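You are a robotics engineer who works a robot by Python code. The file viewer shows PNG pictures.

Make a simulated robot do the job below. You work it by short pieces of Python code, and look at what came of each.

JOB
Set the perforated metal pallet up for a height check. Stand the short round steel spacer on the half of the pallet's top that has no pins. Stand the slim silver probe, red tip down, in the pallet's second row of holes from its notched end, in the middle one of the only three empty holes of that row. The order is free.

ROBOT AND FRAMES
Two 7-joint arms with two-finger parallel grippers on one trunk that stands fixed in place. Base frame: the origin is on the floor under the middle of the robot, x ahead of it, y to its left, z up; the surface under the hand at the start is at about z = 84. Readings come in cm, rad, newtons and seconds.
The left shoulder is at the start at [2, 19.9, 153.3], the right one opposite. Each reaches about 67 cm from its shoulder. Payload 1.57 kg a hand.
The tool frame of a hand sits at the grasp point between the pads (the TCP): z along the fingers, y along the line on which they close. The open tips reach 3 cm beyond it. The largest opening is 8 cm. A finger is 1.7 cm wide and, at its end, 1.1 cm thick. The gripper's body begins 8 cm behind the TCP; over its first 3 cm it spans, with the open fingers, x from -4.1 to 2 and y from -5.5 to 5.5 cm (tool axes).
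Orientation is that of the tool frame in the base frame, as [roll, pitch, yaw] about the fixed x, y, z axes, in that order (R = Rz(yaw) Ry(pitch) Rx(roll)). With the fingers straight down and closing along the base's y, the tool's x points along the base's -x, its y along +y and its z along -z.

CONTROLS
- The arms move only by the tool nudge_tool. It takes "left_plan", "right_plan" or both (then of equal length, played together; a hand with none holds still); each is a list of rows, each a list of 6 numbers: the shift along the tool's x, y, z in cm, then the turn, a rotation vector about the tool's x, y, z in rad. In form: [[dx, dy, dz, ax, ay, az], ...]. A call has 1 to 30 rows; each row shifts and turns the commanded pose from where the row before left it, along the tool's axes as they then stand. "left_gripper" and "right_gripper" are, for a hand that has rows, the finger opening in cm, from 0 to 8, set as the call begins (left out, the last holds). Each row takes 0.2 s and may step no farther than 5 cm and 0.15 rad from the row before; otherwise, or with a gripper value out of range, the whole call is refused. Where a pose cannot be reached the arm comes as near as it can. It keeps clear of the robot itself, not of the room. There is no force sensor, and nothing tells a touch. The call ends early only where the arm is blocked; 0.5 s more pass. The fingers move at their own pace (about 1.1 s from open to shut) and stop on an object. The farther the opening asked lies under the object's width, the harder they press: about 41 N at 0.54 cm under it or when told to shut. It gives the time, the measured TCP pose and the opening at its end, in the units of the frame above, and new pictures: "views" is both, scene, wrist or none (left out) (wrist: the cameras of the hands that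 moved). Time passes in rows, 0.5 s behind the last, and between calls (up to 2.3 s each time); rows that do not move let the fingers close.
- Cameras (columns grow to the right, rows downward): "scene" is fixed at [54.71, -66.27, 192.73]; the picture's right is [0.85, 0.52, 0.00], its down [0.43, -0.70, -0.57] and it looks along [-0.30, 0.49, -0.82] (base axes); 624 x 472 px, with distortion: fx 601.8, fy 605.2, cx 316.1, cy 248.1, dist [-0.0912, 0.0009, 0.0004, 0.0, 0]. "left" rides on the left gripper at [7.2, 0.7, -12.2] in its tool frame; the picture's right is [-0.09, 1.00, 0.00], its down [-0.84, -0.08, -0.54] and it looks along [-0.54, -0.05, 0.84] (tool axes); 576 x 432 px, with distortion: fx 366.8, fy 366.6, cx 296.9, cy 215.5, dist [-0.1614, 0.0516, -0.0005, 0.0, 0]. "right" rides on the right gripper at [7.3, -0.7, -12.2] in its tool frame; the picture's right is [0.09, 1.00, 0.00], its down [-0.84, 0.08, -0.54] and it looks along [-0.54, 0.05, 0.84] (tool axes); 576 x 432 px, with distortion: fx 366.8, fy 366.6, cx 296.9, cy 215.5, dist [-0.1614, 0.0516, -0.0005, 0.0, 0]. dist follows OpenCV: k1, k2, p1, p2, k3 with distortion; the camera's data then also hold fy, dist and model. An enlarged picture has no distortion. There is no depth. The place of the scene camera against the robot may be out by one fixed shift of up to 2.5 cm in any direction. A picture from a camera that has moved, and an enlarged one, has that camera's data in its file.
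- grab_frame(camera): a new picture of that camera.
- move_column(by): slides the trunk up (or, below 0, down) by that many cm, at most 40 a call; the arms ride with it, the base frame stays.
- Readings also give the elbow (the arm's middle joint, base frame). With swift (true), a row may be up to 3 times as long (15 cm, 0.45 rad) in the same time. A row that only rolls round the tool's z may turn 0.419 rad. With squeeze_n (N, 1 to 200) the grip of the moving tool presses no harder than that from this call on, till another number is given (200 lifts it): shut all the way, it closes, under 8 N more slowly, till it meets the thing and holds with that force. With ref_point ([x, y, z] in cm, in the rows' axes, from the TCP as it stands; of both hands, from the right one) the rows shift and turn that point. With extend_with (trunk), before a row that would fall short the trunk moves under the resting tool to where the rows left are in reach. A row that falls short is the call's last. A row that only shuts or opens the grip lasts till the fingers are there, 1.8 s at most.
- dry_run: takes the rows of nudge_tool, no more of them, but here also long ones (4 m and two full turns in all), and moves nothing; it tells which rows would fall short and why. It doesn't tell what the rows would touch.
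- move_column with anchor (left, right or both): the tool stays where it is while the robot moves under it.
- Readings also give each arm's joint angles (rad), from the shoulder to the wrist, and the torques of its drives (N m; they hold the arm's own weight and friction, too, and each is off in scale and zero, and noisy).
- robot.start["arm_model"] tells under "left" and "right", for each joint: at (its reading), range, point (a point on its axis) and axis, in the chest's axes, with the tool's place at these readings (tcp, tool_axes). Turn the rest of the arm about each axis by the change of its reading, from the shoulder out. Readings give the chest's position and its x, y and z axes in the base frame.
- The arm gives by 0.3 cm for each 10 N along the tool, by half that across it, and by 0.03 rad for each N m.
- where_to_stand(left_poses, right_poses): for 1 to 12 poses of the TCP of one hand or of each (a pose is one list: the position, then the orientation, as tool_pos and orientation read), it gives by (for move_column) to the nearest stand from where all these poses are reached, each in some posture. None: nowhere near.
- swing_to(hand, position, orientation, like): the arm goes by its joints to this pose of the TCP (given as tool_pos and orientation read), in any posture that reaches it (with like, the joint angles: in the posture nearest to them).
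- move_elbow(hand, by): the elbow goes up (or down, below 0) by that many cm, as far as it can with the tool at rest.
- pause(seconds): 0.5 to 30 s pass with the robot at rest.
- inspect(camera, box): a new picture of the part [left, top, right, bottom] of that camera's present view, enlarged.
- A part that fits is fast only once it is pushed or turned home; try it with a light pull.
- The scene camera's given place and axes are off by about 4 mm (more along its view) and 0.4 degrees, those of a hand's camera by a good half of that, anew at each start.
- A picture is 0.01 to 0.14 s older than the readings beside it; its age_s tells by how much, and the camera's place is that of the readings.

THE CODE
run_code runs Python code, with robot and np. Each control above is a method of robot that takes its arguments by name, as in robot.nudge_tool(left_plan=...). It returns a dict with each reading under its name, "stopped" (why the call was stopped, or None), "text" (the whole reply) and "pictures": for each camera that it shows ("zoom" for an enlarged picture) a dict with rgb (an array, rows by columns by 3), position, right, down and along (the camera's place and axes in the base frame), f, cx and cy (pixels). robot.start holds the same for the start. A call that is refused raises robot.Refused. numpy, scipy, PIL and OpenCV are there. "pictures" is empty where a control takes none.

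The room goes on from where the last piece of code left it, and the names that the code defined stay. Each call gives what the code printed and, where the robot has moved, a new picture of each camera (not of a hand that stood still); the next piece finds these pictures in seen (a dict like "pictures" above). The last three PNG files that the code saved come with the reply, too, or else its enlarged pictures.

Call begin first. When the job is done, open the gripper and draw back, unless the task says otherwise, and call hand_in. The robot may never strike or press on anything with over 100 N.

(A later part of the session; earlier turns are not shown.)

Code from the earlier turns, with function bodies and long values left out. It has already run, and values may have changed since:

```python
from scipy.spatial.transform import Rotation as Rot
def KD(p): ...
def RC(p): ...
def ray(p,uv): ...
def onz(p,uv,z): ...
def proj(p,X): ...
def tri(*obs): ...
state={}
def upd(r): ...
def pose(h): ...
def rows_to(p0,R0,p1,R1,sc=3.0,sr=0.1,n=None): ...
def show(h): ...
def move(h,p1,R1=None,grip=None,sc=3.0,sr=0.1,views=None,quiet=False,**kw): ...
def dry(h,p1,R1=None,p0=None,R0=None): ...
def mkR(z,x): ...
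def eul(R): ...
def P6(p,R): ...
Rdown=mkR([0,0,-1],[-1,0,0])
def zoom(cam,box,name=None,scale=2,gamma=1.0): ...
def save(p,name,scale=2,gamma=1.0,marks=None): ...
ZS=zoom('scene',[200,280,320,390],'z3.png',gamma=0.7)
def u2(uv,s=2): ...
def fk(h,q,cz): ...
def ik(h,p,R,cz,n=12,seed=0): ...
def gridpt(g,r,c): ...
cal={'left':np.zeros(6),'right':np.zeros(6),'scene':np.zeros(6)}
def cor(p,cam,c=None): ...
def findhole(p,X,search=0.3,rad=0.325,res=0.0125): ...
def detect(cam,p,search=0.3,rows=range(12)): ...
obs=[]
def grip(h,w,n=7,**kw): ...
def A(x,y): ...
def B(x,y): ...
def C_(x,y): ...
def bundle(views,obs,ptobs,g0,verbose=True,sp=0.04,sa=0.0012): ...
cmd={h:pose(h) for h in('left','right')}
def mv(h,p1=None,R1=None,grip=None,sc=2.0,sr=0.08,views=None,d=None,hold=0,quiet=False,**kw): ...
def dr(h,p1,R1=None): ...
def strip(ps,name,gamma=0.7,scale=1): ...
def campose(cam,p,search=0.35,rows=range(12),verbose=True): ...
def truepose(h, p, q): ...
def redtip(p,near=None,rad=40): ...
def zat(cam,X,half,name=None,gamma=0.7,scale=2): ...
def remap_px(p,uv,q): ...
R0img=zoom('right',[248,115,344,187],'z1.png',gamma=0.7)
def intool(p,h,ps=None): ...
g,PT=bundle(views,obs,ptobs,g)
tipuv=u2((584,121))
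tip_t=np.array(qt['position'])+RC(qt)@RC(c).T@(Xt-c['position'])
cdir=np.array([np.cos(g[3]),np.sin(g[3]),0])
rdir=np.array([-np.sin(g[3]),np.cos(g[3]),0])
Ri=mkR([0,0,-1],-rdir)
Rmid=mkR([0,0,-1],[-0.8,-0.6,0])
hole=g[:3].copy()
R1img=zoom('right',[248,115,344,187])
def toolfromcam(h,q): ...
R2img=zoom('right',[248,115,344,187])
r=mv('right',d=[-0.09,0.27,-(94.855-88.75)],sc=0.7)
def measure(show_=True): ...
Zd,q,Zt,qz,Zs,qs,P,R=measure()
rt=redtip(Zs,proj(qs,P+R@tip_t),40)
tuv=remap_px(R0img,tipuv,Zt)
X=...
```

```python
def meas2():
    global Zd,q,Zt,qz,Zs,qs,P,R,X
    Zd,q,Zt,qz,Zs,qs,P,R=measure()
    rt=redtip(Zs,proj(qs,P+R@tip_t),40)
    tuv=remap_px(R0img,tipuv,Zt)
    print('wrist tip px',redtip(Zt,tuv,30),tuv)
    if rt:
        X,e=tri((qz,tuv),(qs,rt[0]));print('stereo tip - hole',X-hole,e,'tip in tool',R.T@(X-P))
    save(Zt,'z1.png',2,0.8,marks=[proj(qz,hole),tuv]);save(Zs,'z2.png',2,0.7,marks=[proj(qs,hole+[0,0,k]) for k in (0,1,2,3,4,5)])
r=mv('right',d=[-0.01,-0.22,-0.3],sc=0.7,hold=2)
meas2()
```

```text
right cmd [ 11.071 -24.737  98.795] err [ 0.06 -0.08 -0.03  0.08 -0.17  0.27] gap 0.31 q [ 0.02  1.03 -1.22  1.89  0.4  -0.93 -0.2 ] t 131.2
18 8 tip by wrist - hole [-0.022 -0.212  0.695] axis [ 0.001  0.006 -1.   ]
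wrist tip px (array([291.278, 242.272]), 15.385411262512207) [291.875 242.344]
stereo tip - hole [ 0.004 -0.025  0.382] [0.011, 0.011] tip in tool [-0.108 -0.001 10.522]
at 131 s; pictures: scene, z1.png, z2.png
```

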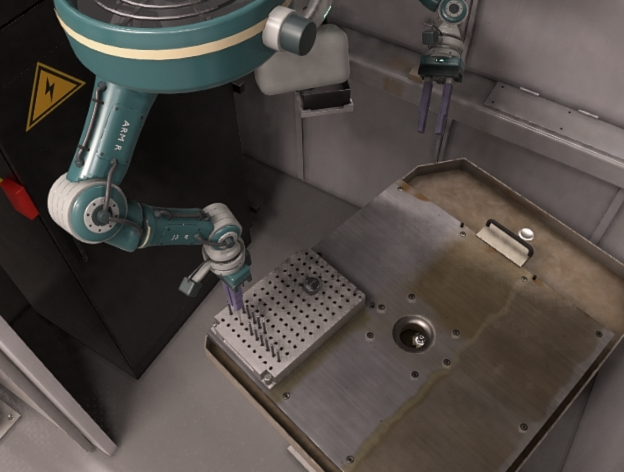

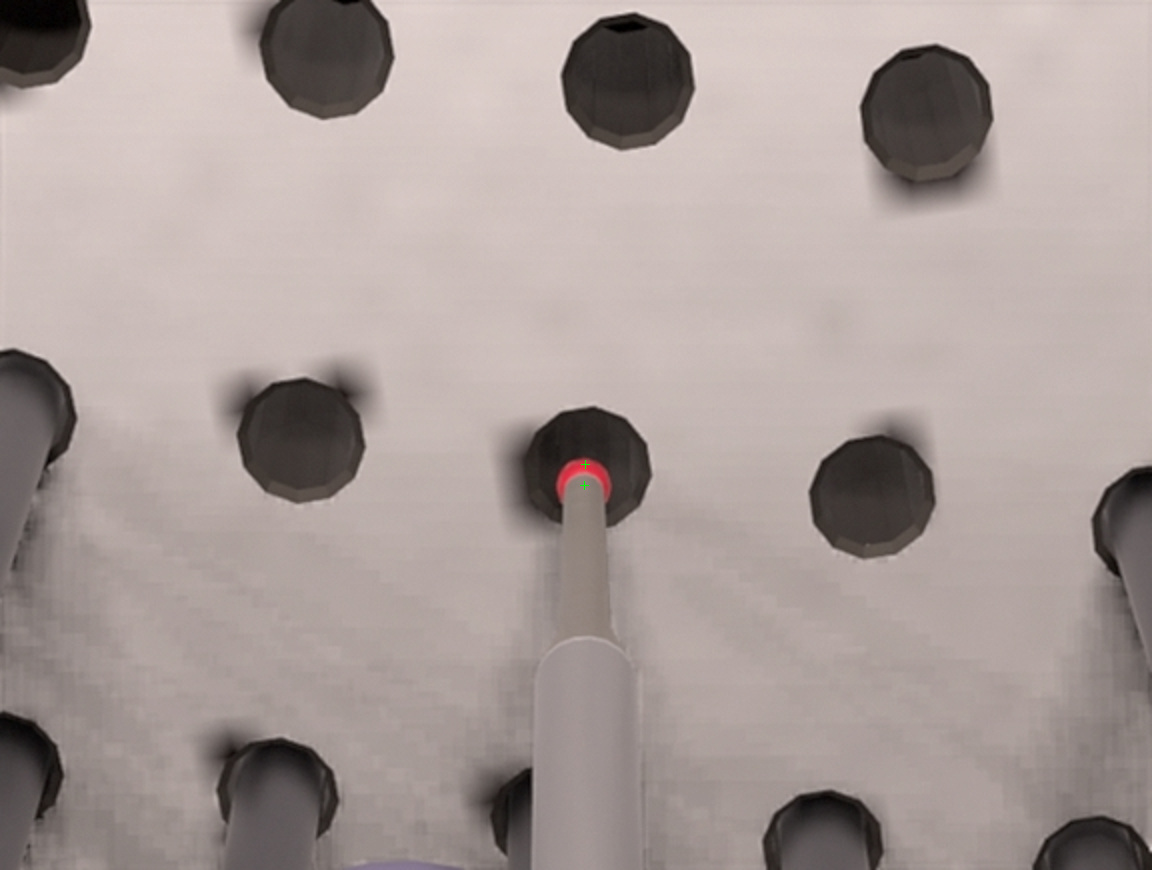

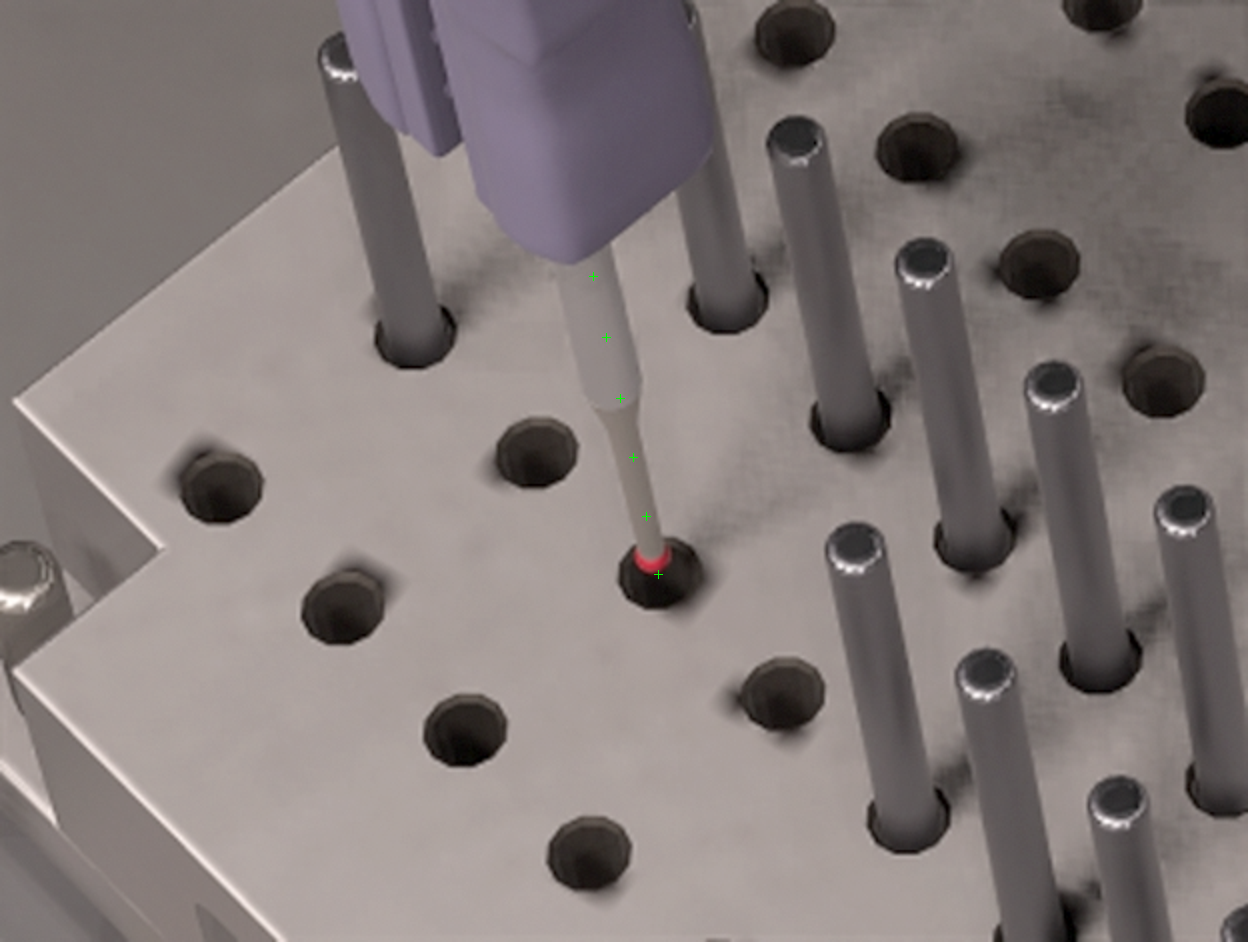

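```python
tip_t=R.T@(X-P);print(state['right_joint torques'])
def meas3(pic=True):
    global Zd,q,Zt,qz,Zs,qs,P,R
    Zd=zoom('right',[170,20,430,215]);q,x,o=campose('right',Zd,rows=range(5),verbose=False)
    P,R=toolfromcam('right',q)
    print('   ',len(o),'tip-hole',P+R@tip_t-hole,'cmd z - true z',round(cmd['right'][0][2]-P[2],3),'tau',state['right_joint torques'])
    if pic:
        Zt=zoom('right',[248,100,344,172]);qz=cor(Zt,'right',cal['right']+x)
        Zs=zat('scene',hole+[0,0,1.5],26)
        save(Zt,'z1.png',2,0.8,marks=[proj(qz,hole)]);save(Zs,'z2.png',2,0.7,marks=[proj(qs,hole+[0,0,k]) for k in (0,1,2,3)])
meas3(False)
r=mv('right',d=[0.0,0.025,-0.9],sc=0.3,hold=1);meas3(False)
r=mv('right',d=[0.0,0.02,-0.9],sc=0.3,hold=1);meas3()
```

```text
[1.23, 4.83, 1.64, 2.64, -0.03, 0.02, 0.04]
    18 tip-hole [ 0.004 -0.026  0.383] cmd z - true z 0.059 tau [1.23, 4.83, 1.64, 2.64, -0.03, 0.02, 0.04]
right cmd [ 11.071 -24.712  97.895] err [ 0.07 -0.12 -0.16  0.08 -0.17  0.27] gap 0.31 q [ 0.02  1.   -1.22  1.83  0.4  -0.9  -0.21] t 132.3
    13 tip-hole [-0.022  0.024 -0.579] cmd z - true z 0.121 tau [1.08, 4.75, 1.47, 2.82, -0.04, -0.04, 0.03]
right cmd [ 11.071 -24.692  96.995] err [ 0.01 -0.09 -0.13  0.08 -0.17  0.27] gap 0.31 q [ 0.02  0.97 -1.23  1.78  0.39 -0.88 -0.22] t 133.4
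    13 tip-hole [-0.077  0.034 -1.448] cmd z - true z 0.089 tau [1.78, 4.52, 1.45, 2.81, -0.03, -0.16, 0.03]
at 133 s; pictures: scene, right, z1.png, z2.png
```

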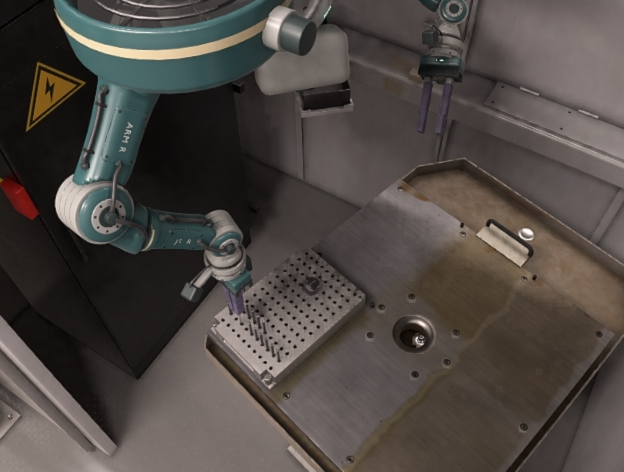

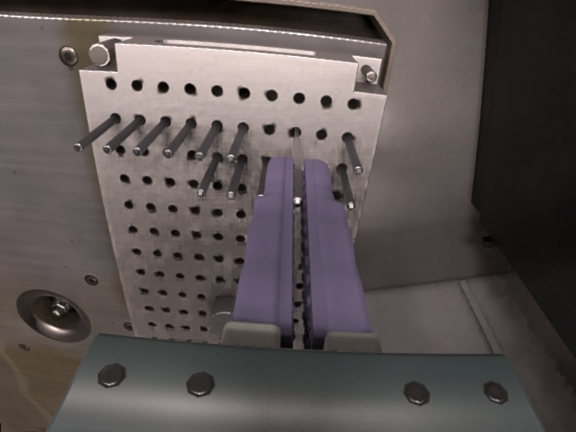

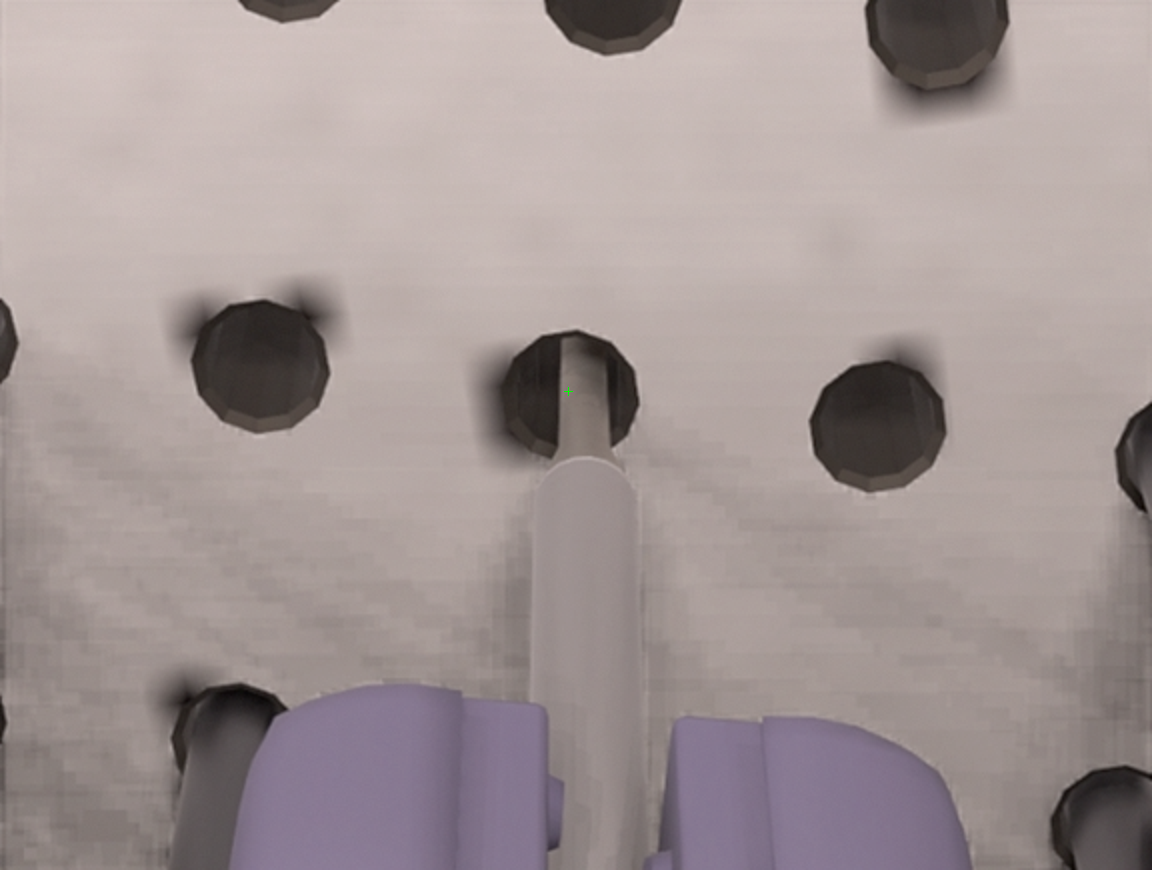

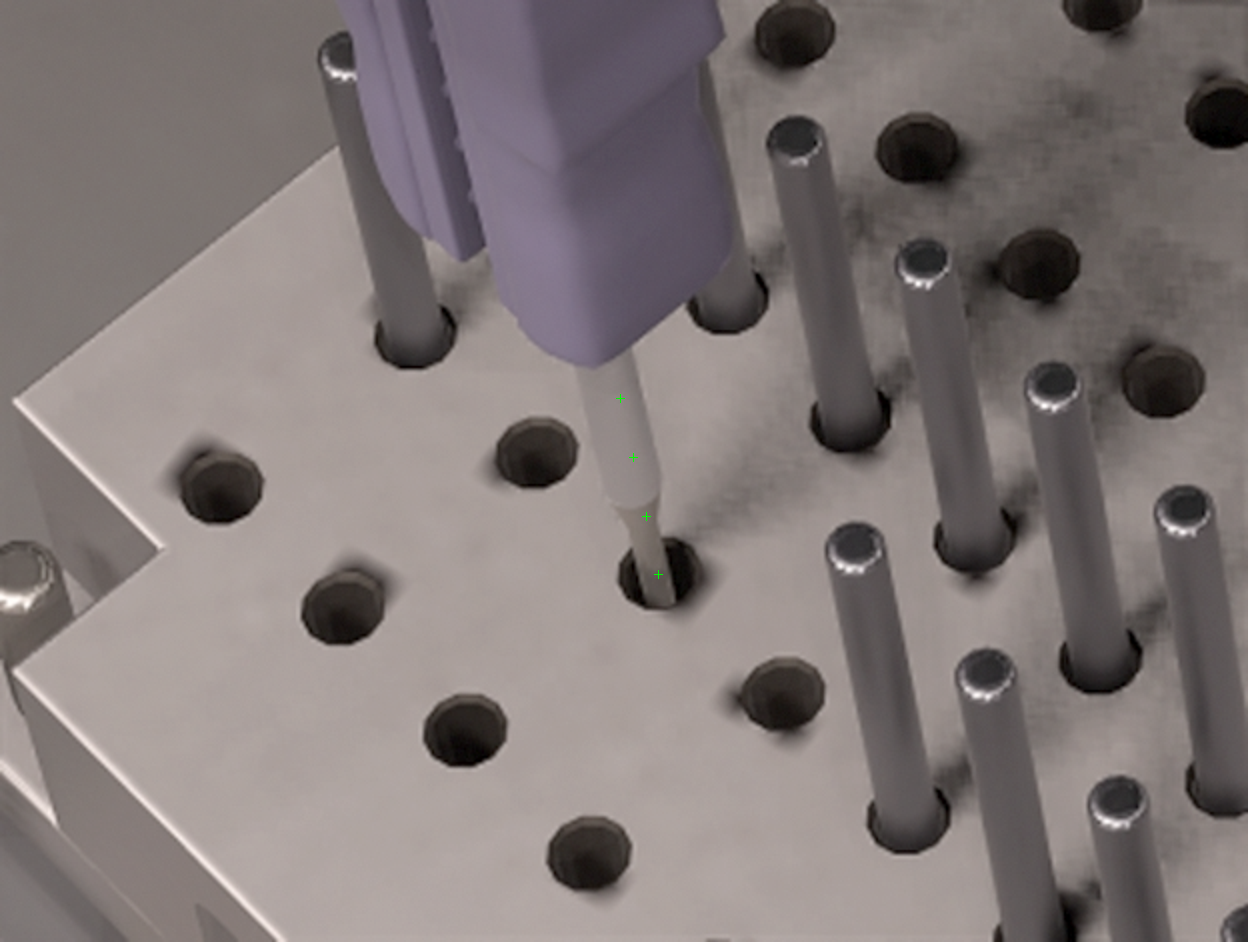

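```python
for i in range(4):
    e=P+R@tip_t-hole
    d=[-0.7*e[0],-0.7*(e[1]-0.04),-0.25]
    r=mv('right',d=d,hold=1,quiet=True);meas3(False)
    if cmd['right'][0][2]-P[2]<0.0:print('contact');break
meas3()
```

```text
11 tip-hole [-0.05   0.049 -1.765] cmd z - true z 0.156 tau [1.97, 4.89, 1.52, 2.92, 0.06, 0.01, 0.01]
    12 tip-hole [ 0.031  0.051 -1.962] cmd z - true z 0.104 tau [1.95, 4.47, 1.46, 2.66, 0.05, -0.19, -0.01]
    12 tip-hole [ 0.015  0.02  -2.174] cmd z - true z 0.066 tau [1.42, 5.03, 1.25, 2.19, -0.01, -0.11, 0.04]
    11 tip-hole [ 0.028  0.014 -2.176] cmd z - true z -0.182 tau [0.24, 3.72, 0.84, 0.66, -0.15, -0.05, 0.06]
contact
    11 tip-hole [ 0.028  0.014 -2.176] cmd z - true z -0.183 tau [0.24, 3.72, 0.84, 0.66, -0.15, -0.05, 0.06]
at 136 s; pictures: scene, right, z1.png, z2.png
```

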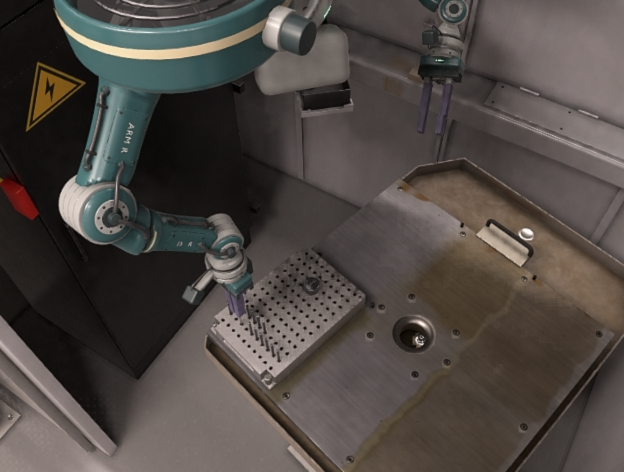

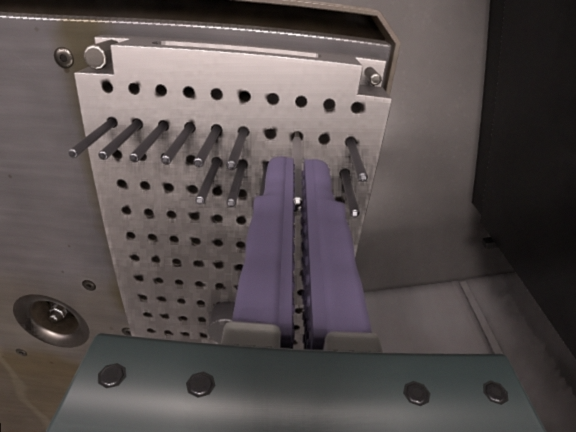

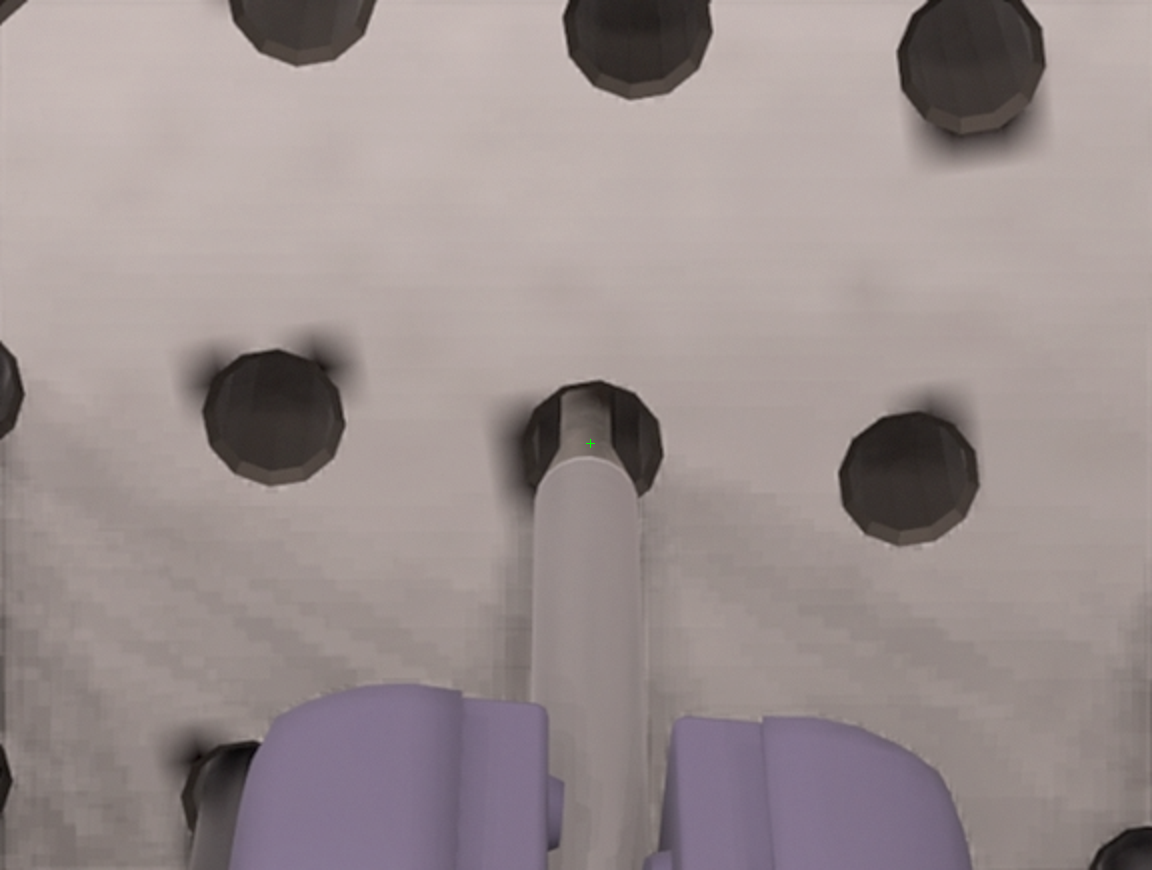

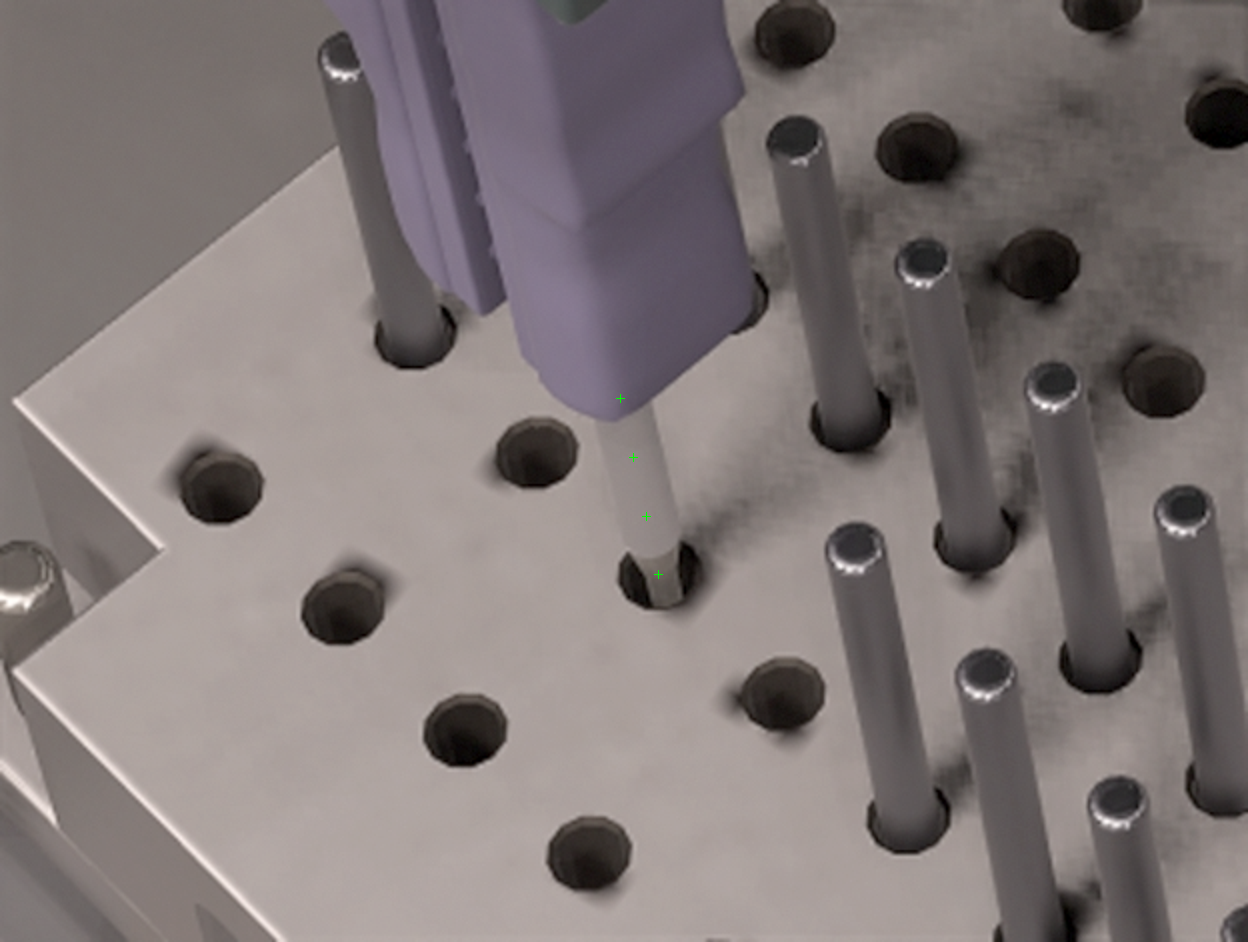

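```python
r=mv('right',d=[0,0,0.36],hold=1,quiet=True);meas3(False)
p0,R0=cmd['right'];tipc=p0+R0@tip_t
ax=np.cross([0,0,1],-rdir);dR=Rot.from_rotvec(ax*np.radians(1.5)).as_matrix();print(dR@[0,0,1])
e=P+R@tip_t-hole;want=-0.08*rdir
R1=dR@R0;p1=tipc+np.array([want[0]-e[0],want[1]-e[1],0])-R1@tip_t
r=mv('right',p1,R1,sr=0.01,hold=1);meas3(False);print(R[:,2])
e=P+R@tip_t-hole
r=mv('right',d=[0.7*(want[0]-e[0]),0.7*(want[1]-e[1]),-2.18-e[2]-0.02],hold=1);meas3();print(R[:,2])
```

```text
11 tip-hole [-0.016  0.118 -2.162] cmd z - true z 0.164 tau [2.0, 5.64, 1.58, 2.22, 0.07, -0.04, -0.03]
[-0.006 -0.025  1.   ]
right cmd [ 11.058 -25.151  96.349] err [ 0.08 -0.13 -0.14  0.07 -0.17  0.32] gap 0.31 q [ 0.02  0.98 -1.23  1.74  0.42 -0.81 -0.25] t 137.1
    12 tip-hole [-0.016 -0.087 -2.164] cmd z - true z 0.165 tau [0.95, 5.84, 1.53, 2.51, -0.01, -0.37, 0.04]
[ 0.006  0.026 -1.   ]
right cmd [ 11.056 -25.144  96.312] err [ 0.08 -0.14 -0.1  -0.05 -0.14  0.27] gap 0.31 q [ 0.02  0.98 -1.23  1.74  0.42 -0.81 -0.25] t 137.6
    12 tip-hole [-0.025 -0.088 -2.161] cmd z - true z 0.125 tau [1.19, 5.37, 1.45, 2.28, 0.03, -0.41, 0.03]
[ 0.006  0.025 -1.   ]
at 138 s; pictures: scene, right, z1.png, z2.png
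```

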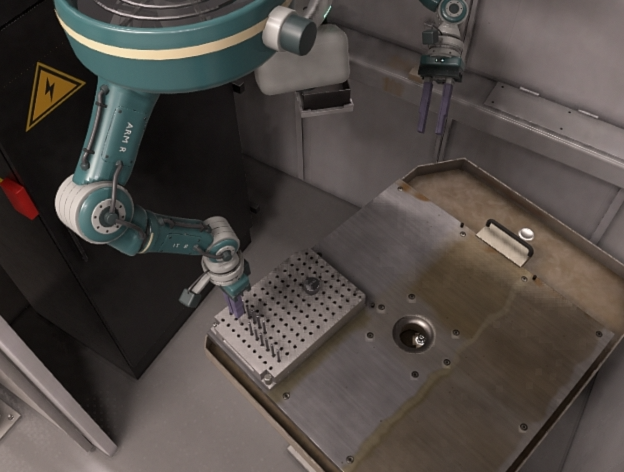

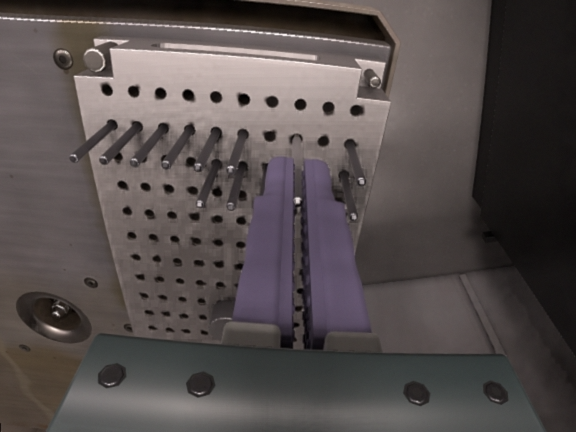

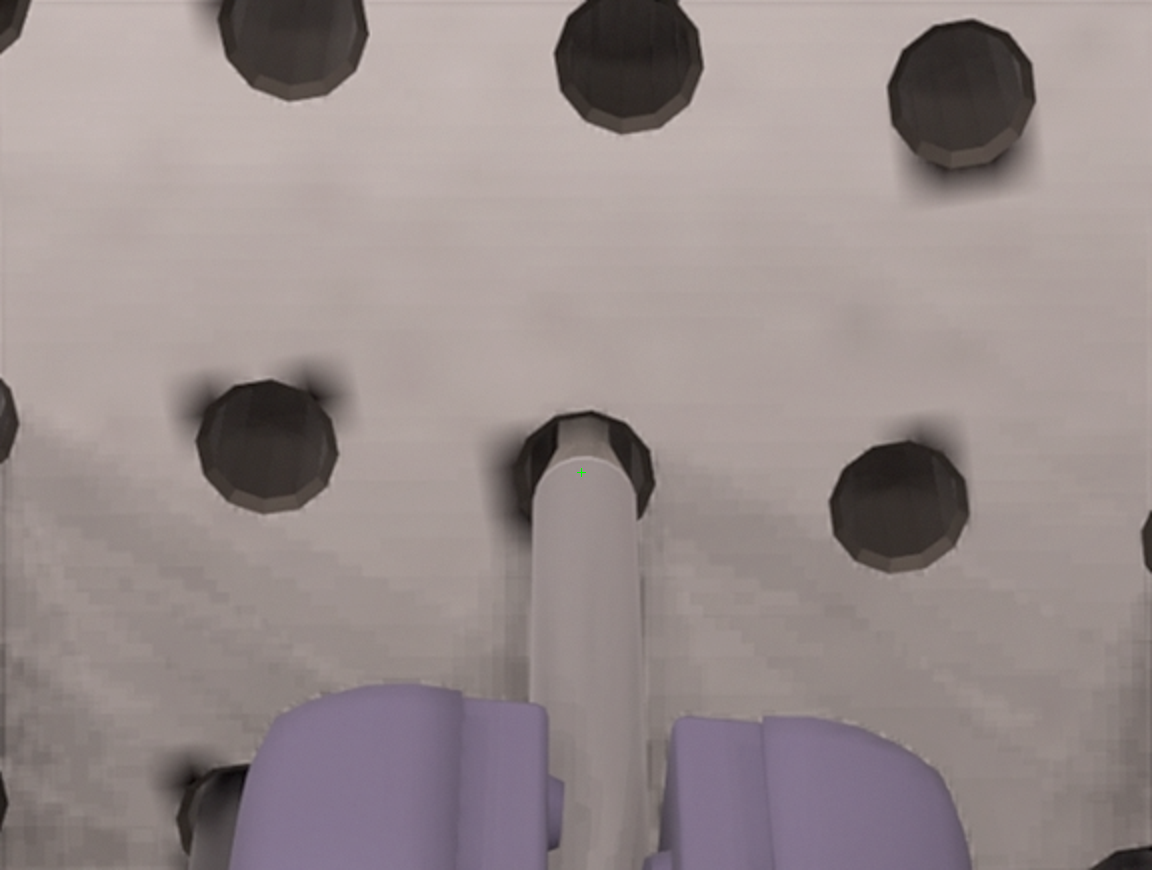

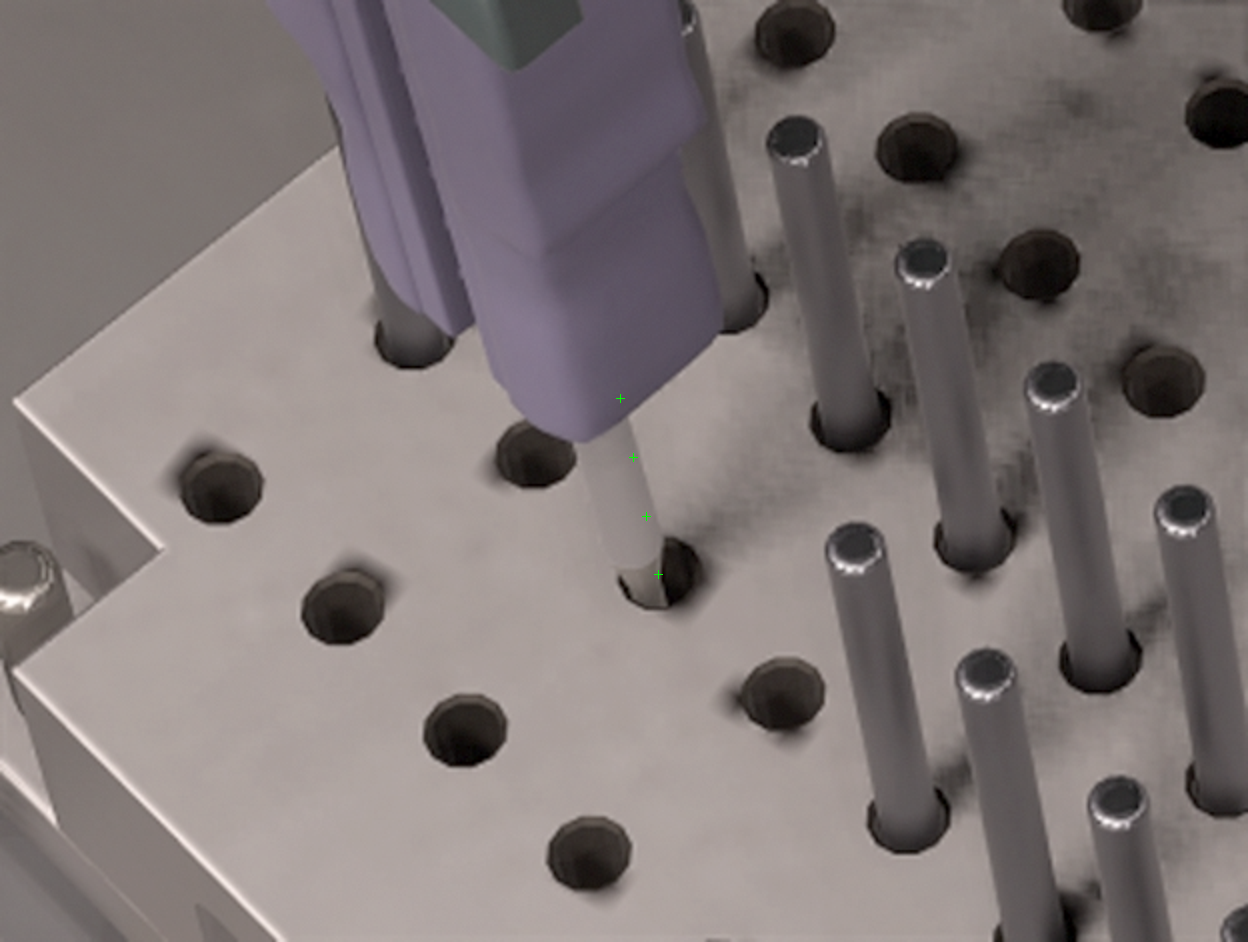

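```python
r=mv('right',grip=0.9,hold=4)
Ta=zoom('right',[230,110,370,215])
r=mv('right',grip=3.2,hold=4)
r=upd(robot.pause(seconds=1.5))
Tb=zoom('right',[230,110,370,215]);strip([Ta,Tb],'z1.png',0.8)
Zs=zat('scene',hole+[0,0,3],32,'z2.png')
```

```text
right cmd [ 11.056 -25.144  96.312] err [ 0.01 -0.17 -0.21 -0.05 -0.14  0.27] gap 0.88 q [ 0.02  0.98 -1.23  1.74  0.42 -0.81 -0.25] t 139.2
right cmd [ 11.056 -25.144  96.312] err [ 0.01 -0.17 -0.21 -0.05 -0.14  0.27] gap 3.18 q [ 0.02  0.98 -1.23  1.74  0.42 -0.81 -0.25] t 141.0
at 143 s; pictures: scene, right, z1.png, z2.png
```

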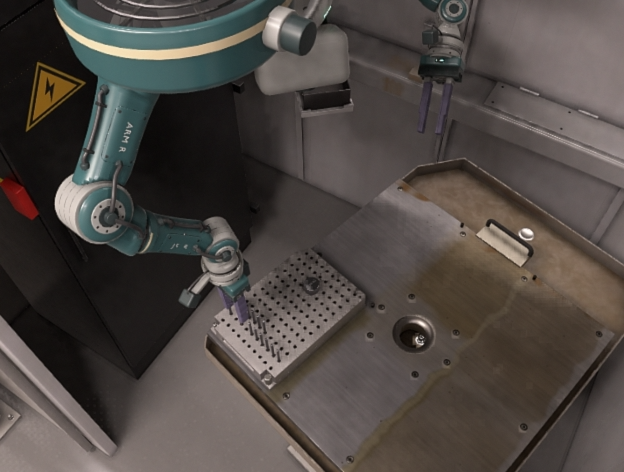

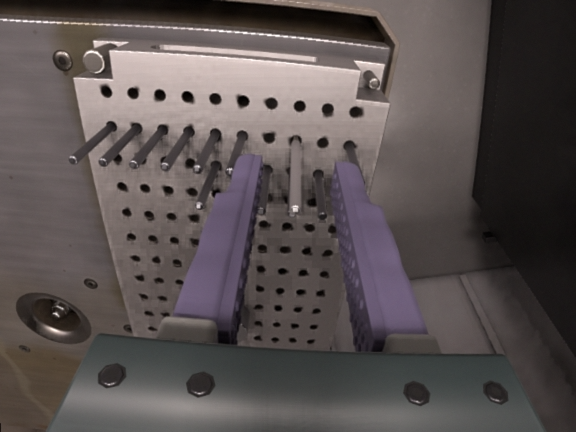

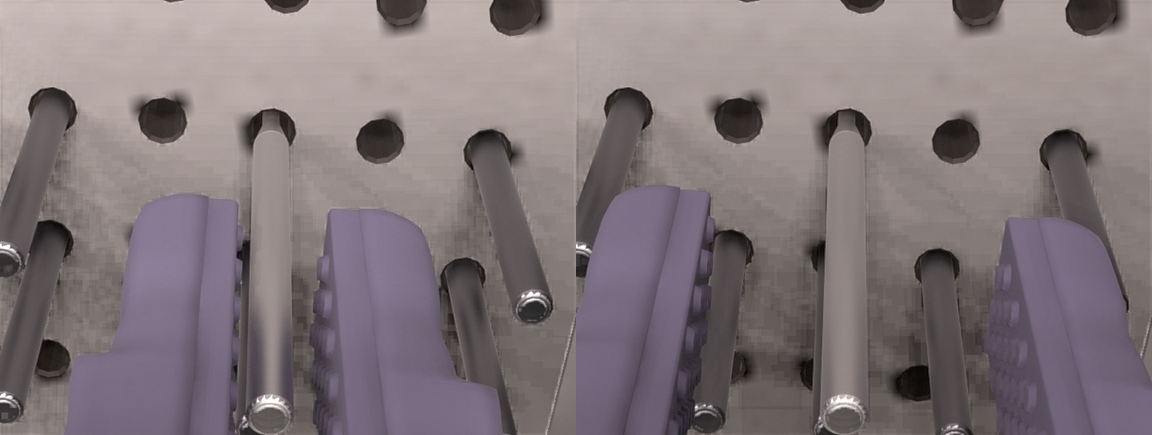

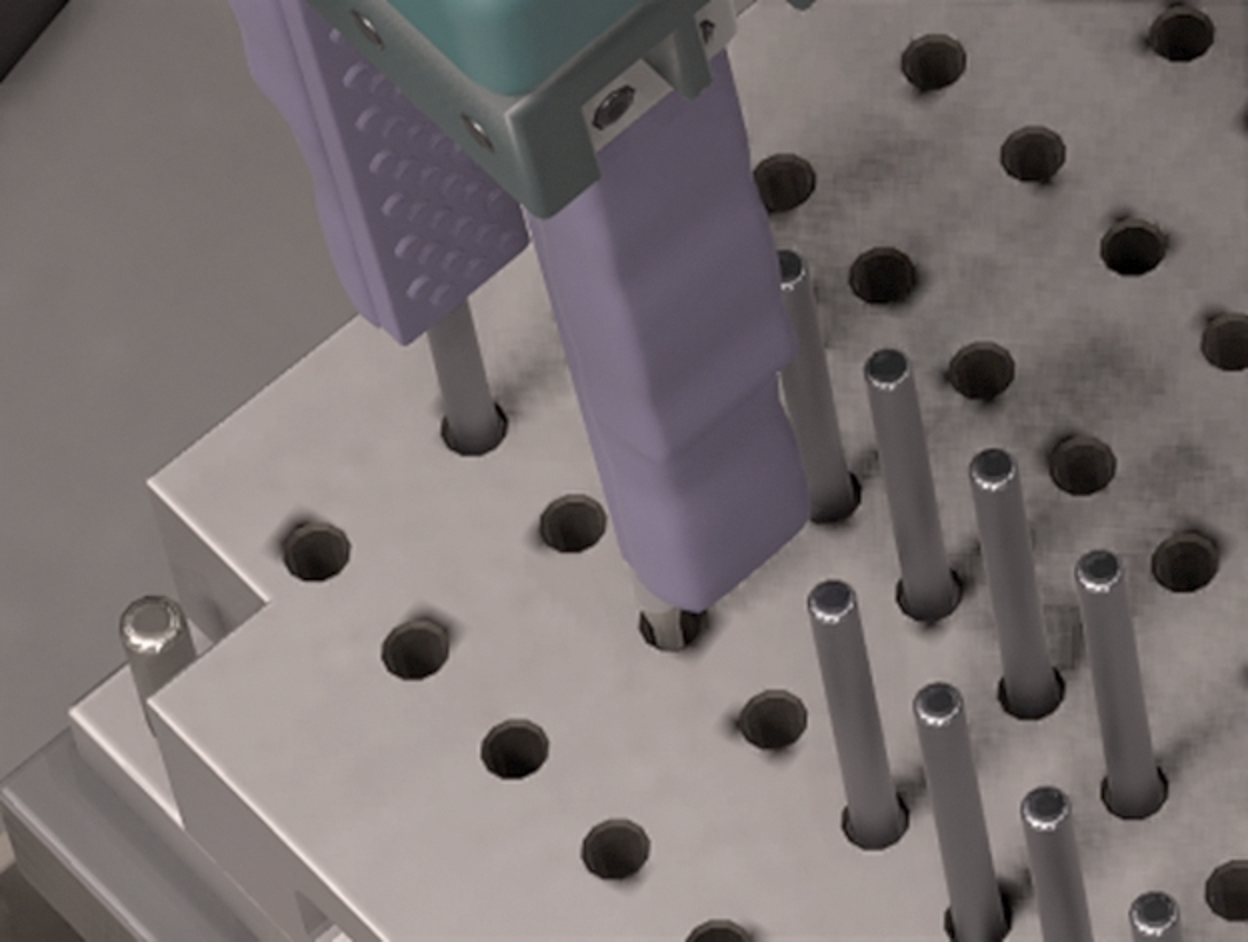

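```python
r=mv('right',d=[0,0,7],sc=0.8)
r=mv('right',[20,-30,108],grip=8.0,sc=1.5)
Zw=zat('right',hole+[0,0,3],110,'z3.png',gamma=0.8)
dr('right',[27,-27,116],Rdown)
r=upd(robot.move_column(by=4));cmd['right']=(cmd['right'][0]+[0,0,4],cmd['right'][1]);cmd['left']=pose('left')
r=mv('right',[34,-20,118],Rdown,sc=2)
r=mv('left',grip=8.0,hold=4)
r=upd(robot.pause(seconds=5))
Zs=zoom('scene',[200,235,380,395],'z1.png',gamma=0.7)
Zs1=zat('scene',hole+[0,0,3],36,'z2.png')
qs,xs,o=campose('scene',Zs1,rows=range(5))
```

```text
right cmd [ 11.056 -25.144 103.312] err [-0.05 -0.09 -0.15 -0.05 -0.14  0.27] gap 3.18 q [ 0.01  1.19 -1.18  2.11  0.45 -0.97 -0.17] t 144.8
right cmd [ 20. -30. 108.] err [ 0.15  0.02 -0.17 -0.02 -0.03  0.27] gap 8.0 q [ 0.28  1.29 -1.06  2.01  0.94 -1.03 -0.54] t 146.8
every row is in reach
right cmd [ 34. -20. 118.] err [ 0.11  0.03 -0.05  0.09 -0.29  0.15] gap 8.0 q [ 0.67  0.66 -0.87  1.66  0.91 -1.66  0.71] t 151.7
left cmd [ 27.07  21.93 117.2 ] err [0.   0.   0.03 0.   0.   0.  ] gap 8.0 q [-0.17  1.03 -0.32  1.59  2.06 -0.92  1.16] t 153.9
scene 14 holes; rms 0.4379056653336606 corr [-0.102  0.147 -0.033] [-0.054 -0.023  0.002]
at 159 s; pictures: scene, right, left, z3.png, z1.png, z2.png
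```

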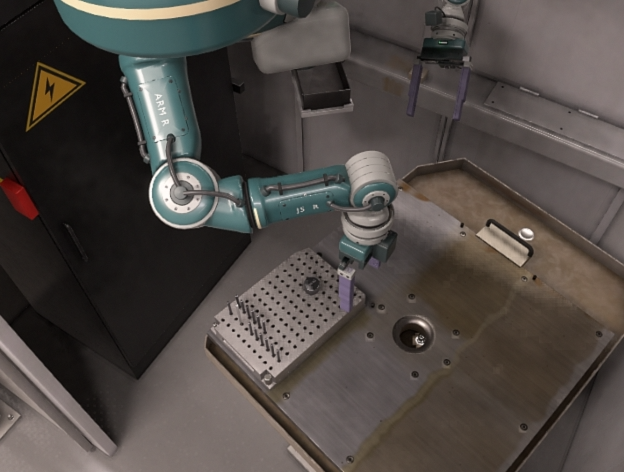

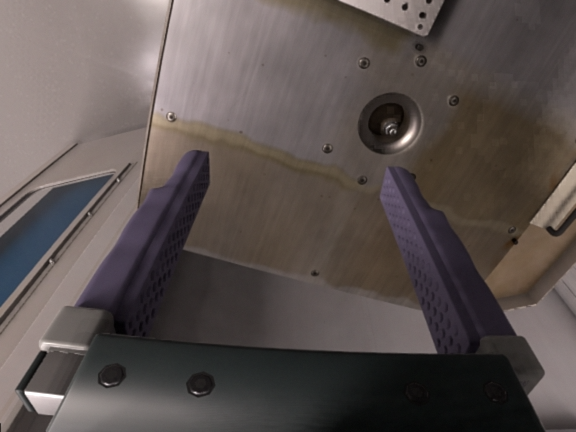

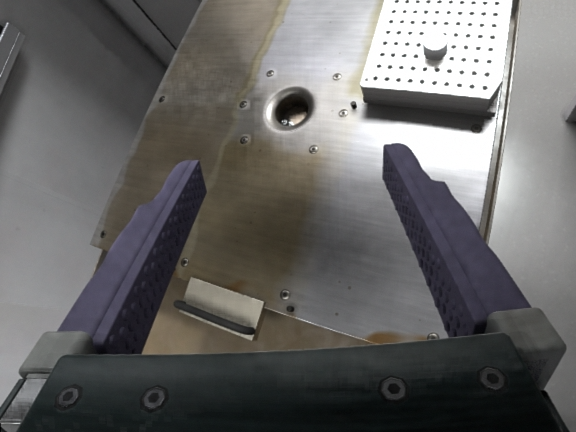

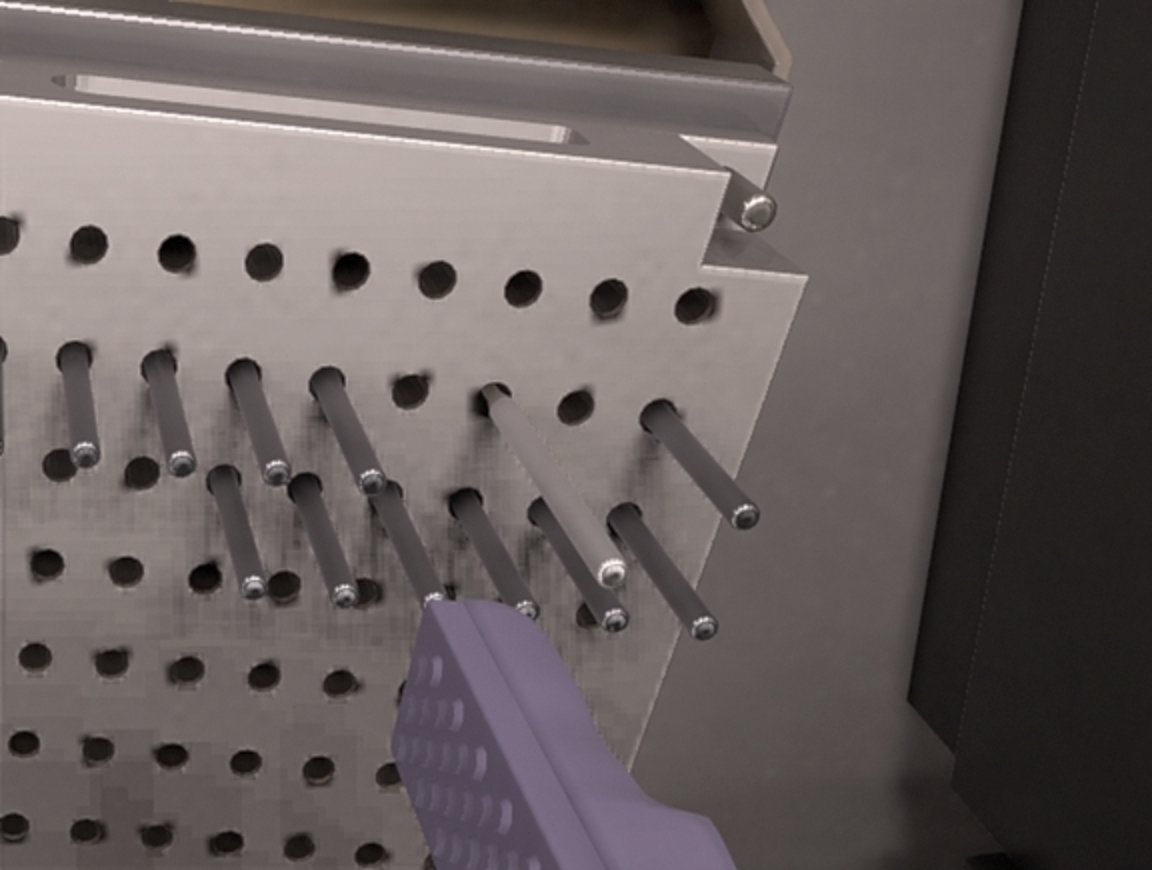

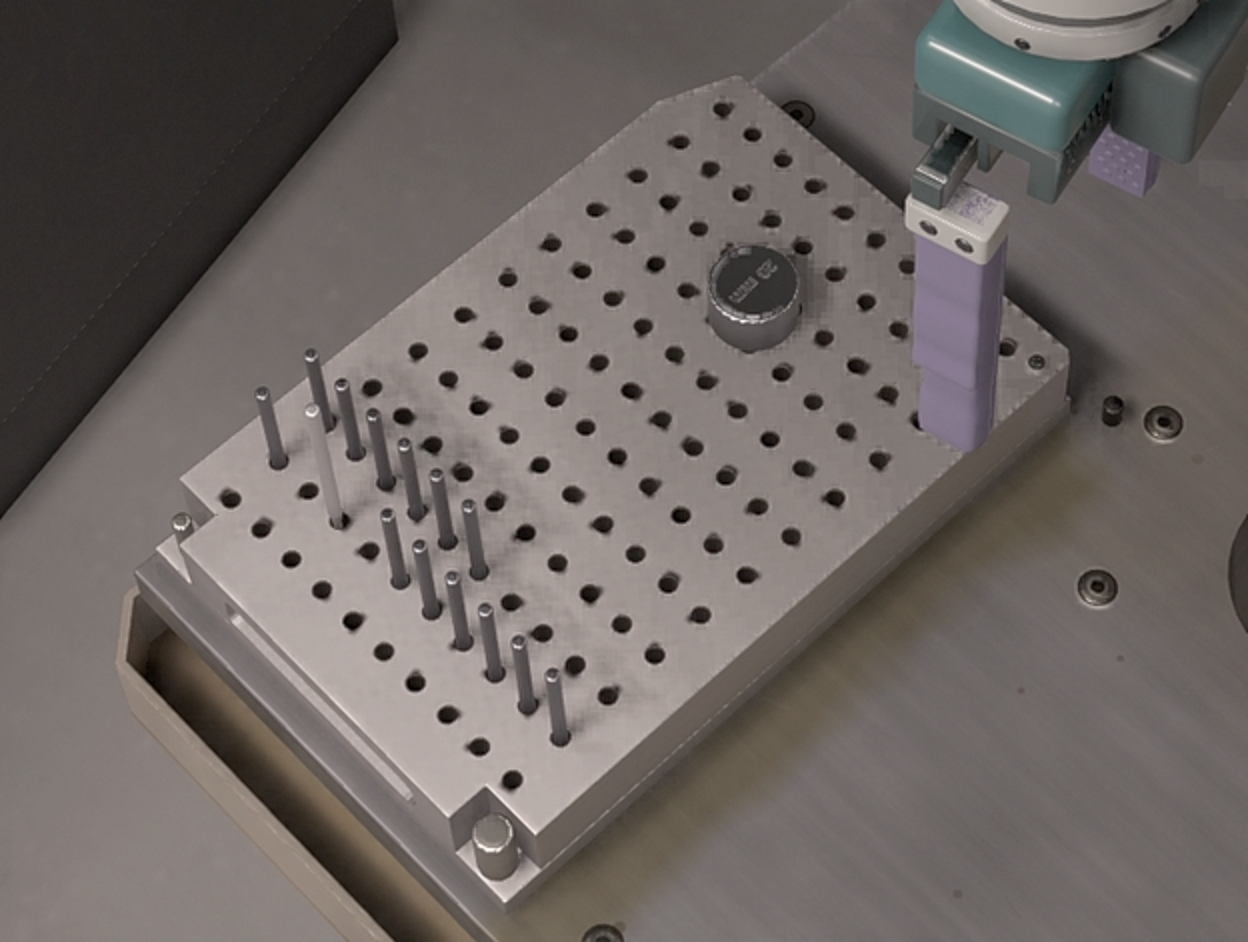

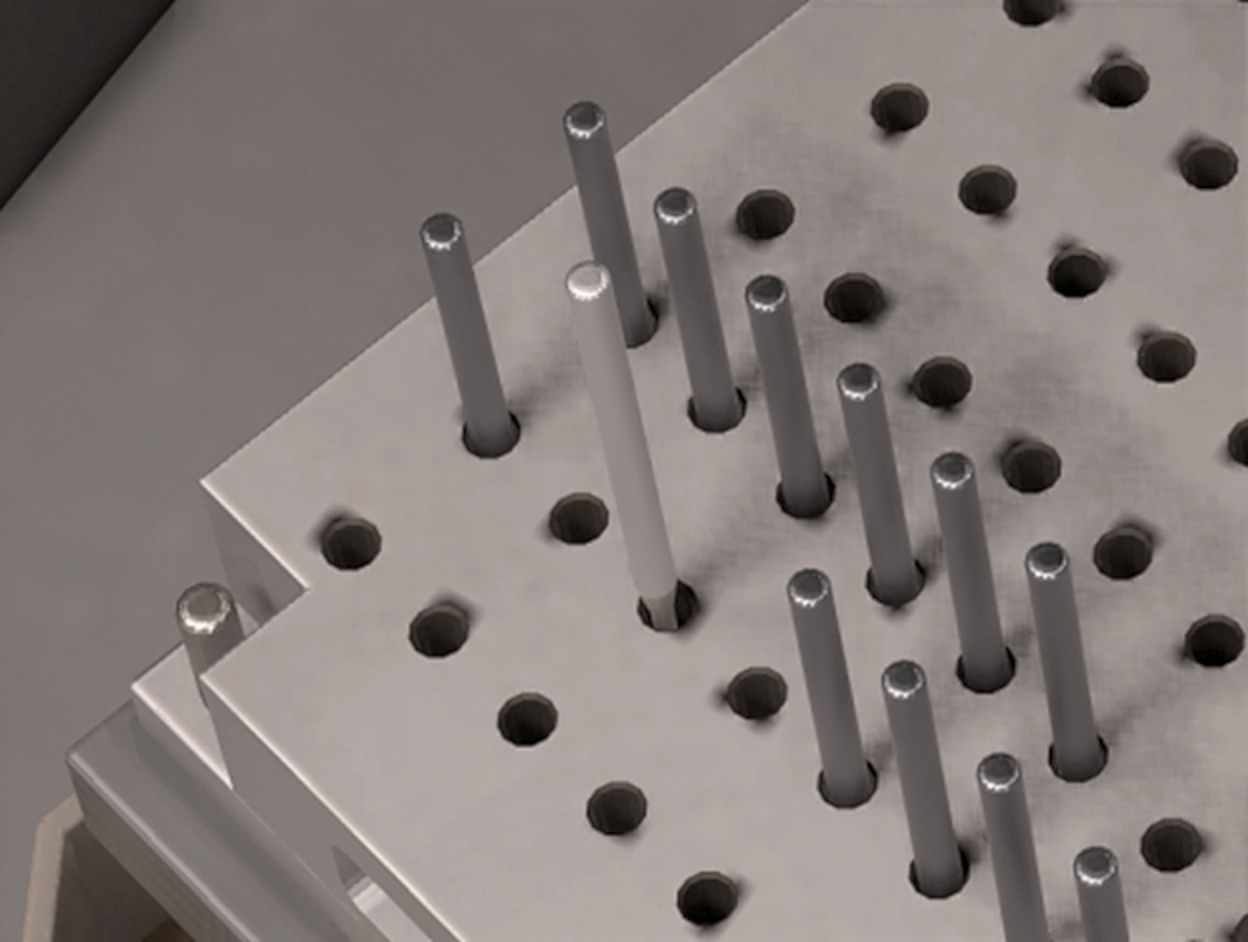

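```python
qw,xw,ow=campose('right',Zw,rows=range(6),verbose=False)
top,e=tri((qw,u2((612,572))),(qs,u2((587,279))));print('probe top - hole',top-hole,e)
sp=onz(cor(Zs,'scene'),u2((753,281)),hole[2]+2);d=sp-hole
print('spacer row, col',1+d@rdir/g[5],2+d@cdir/g[4])
o=detect('scene',Zs,0.3);o0=obs[7]
print('pallet shift',np.mean([o[k][2]-findhole(cor(ZS,'scene'),gridpt(g,*k))[2] for k in o if k in o0 and findhole(cor(ZS,'scene'),gridpt(g,*k))],0))
```

```text
probe top - hole [-0.039 -0.081  7.562] [0.017, 0.017]
spacer row, col 8.51696496180448 4.424163773926162
pallet shift [-0.016  0.007]
at 159 s; pictures: none, as the robot has not moved
```

Request:
hand_in()

```text
Handed in.
```

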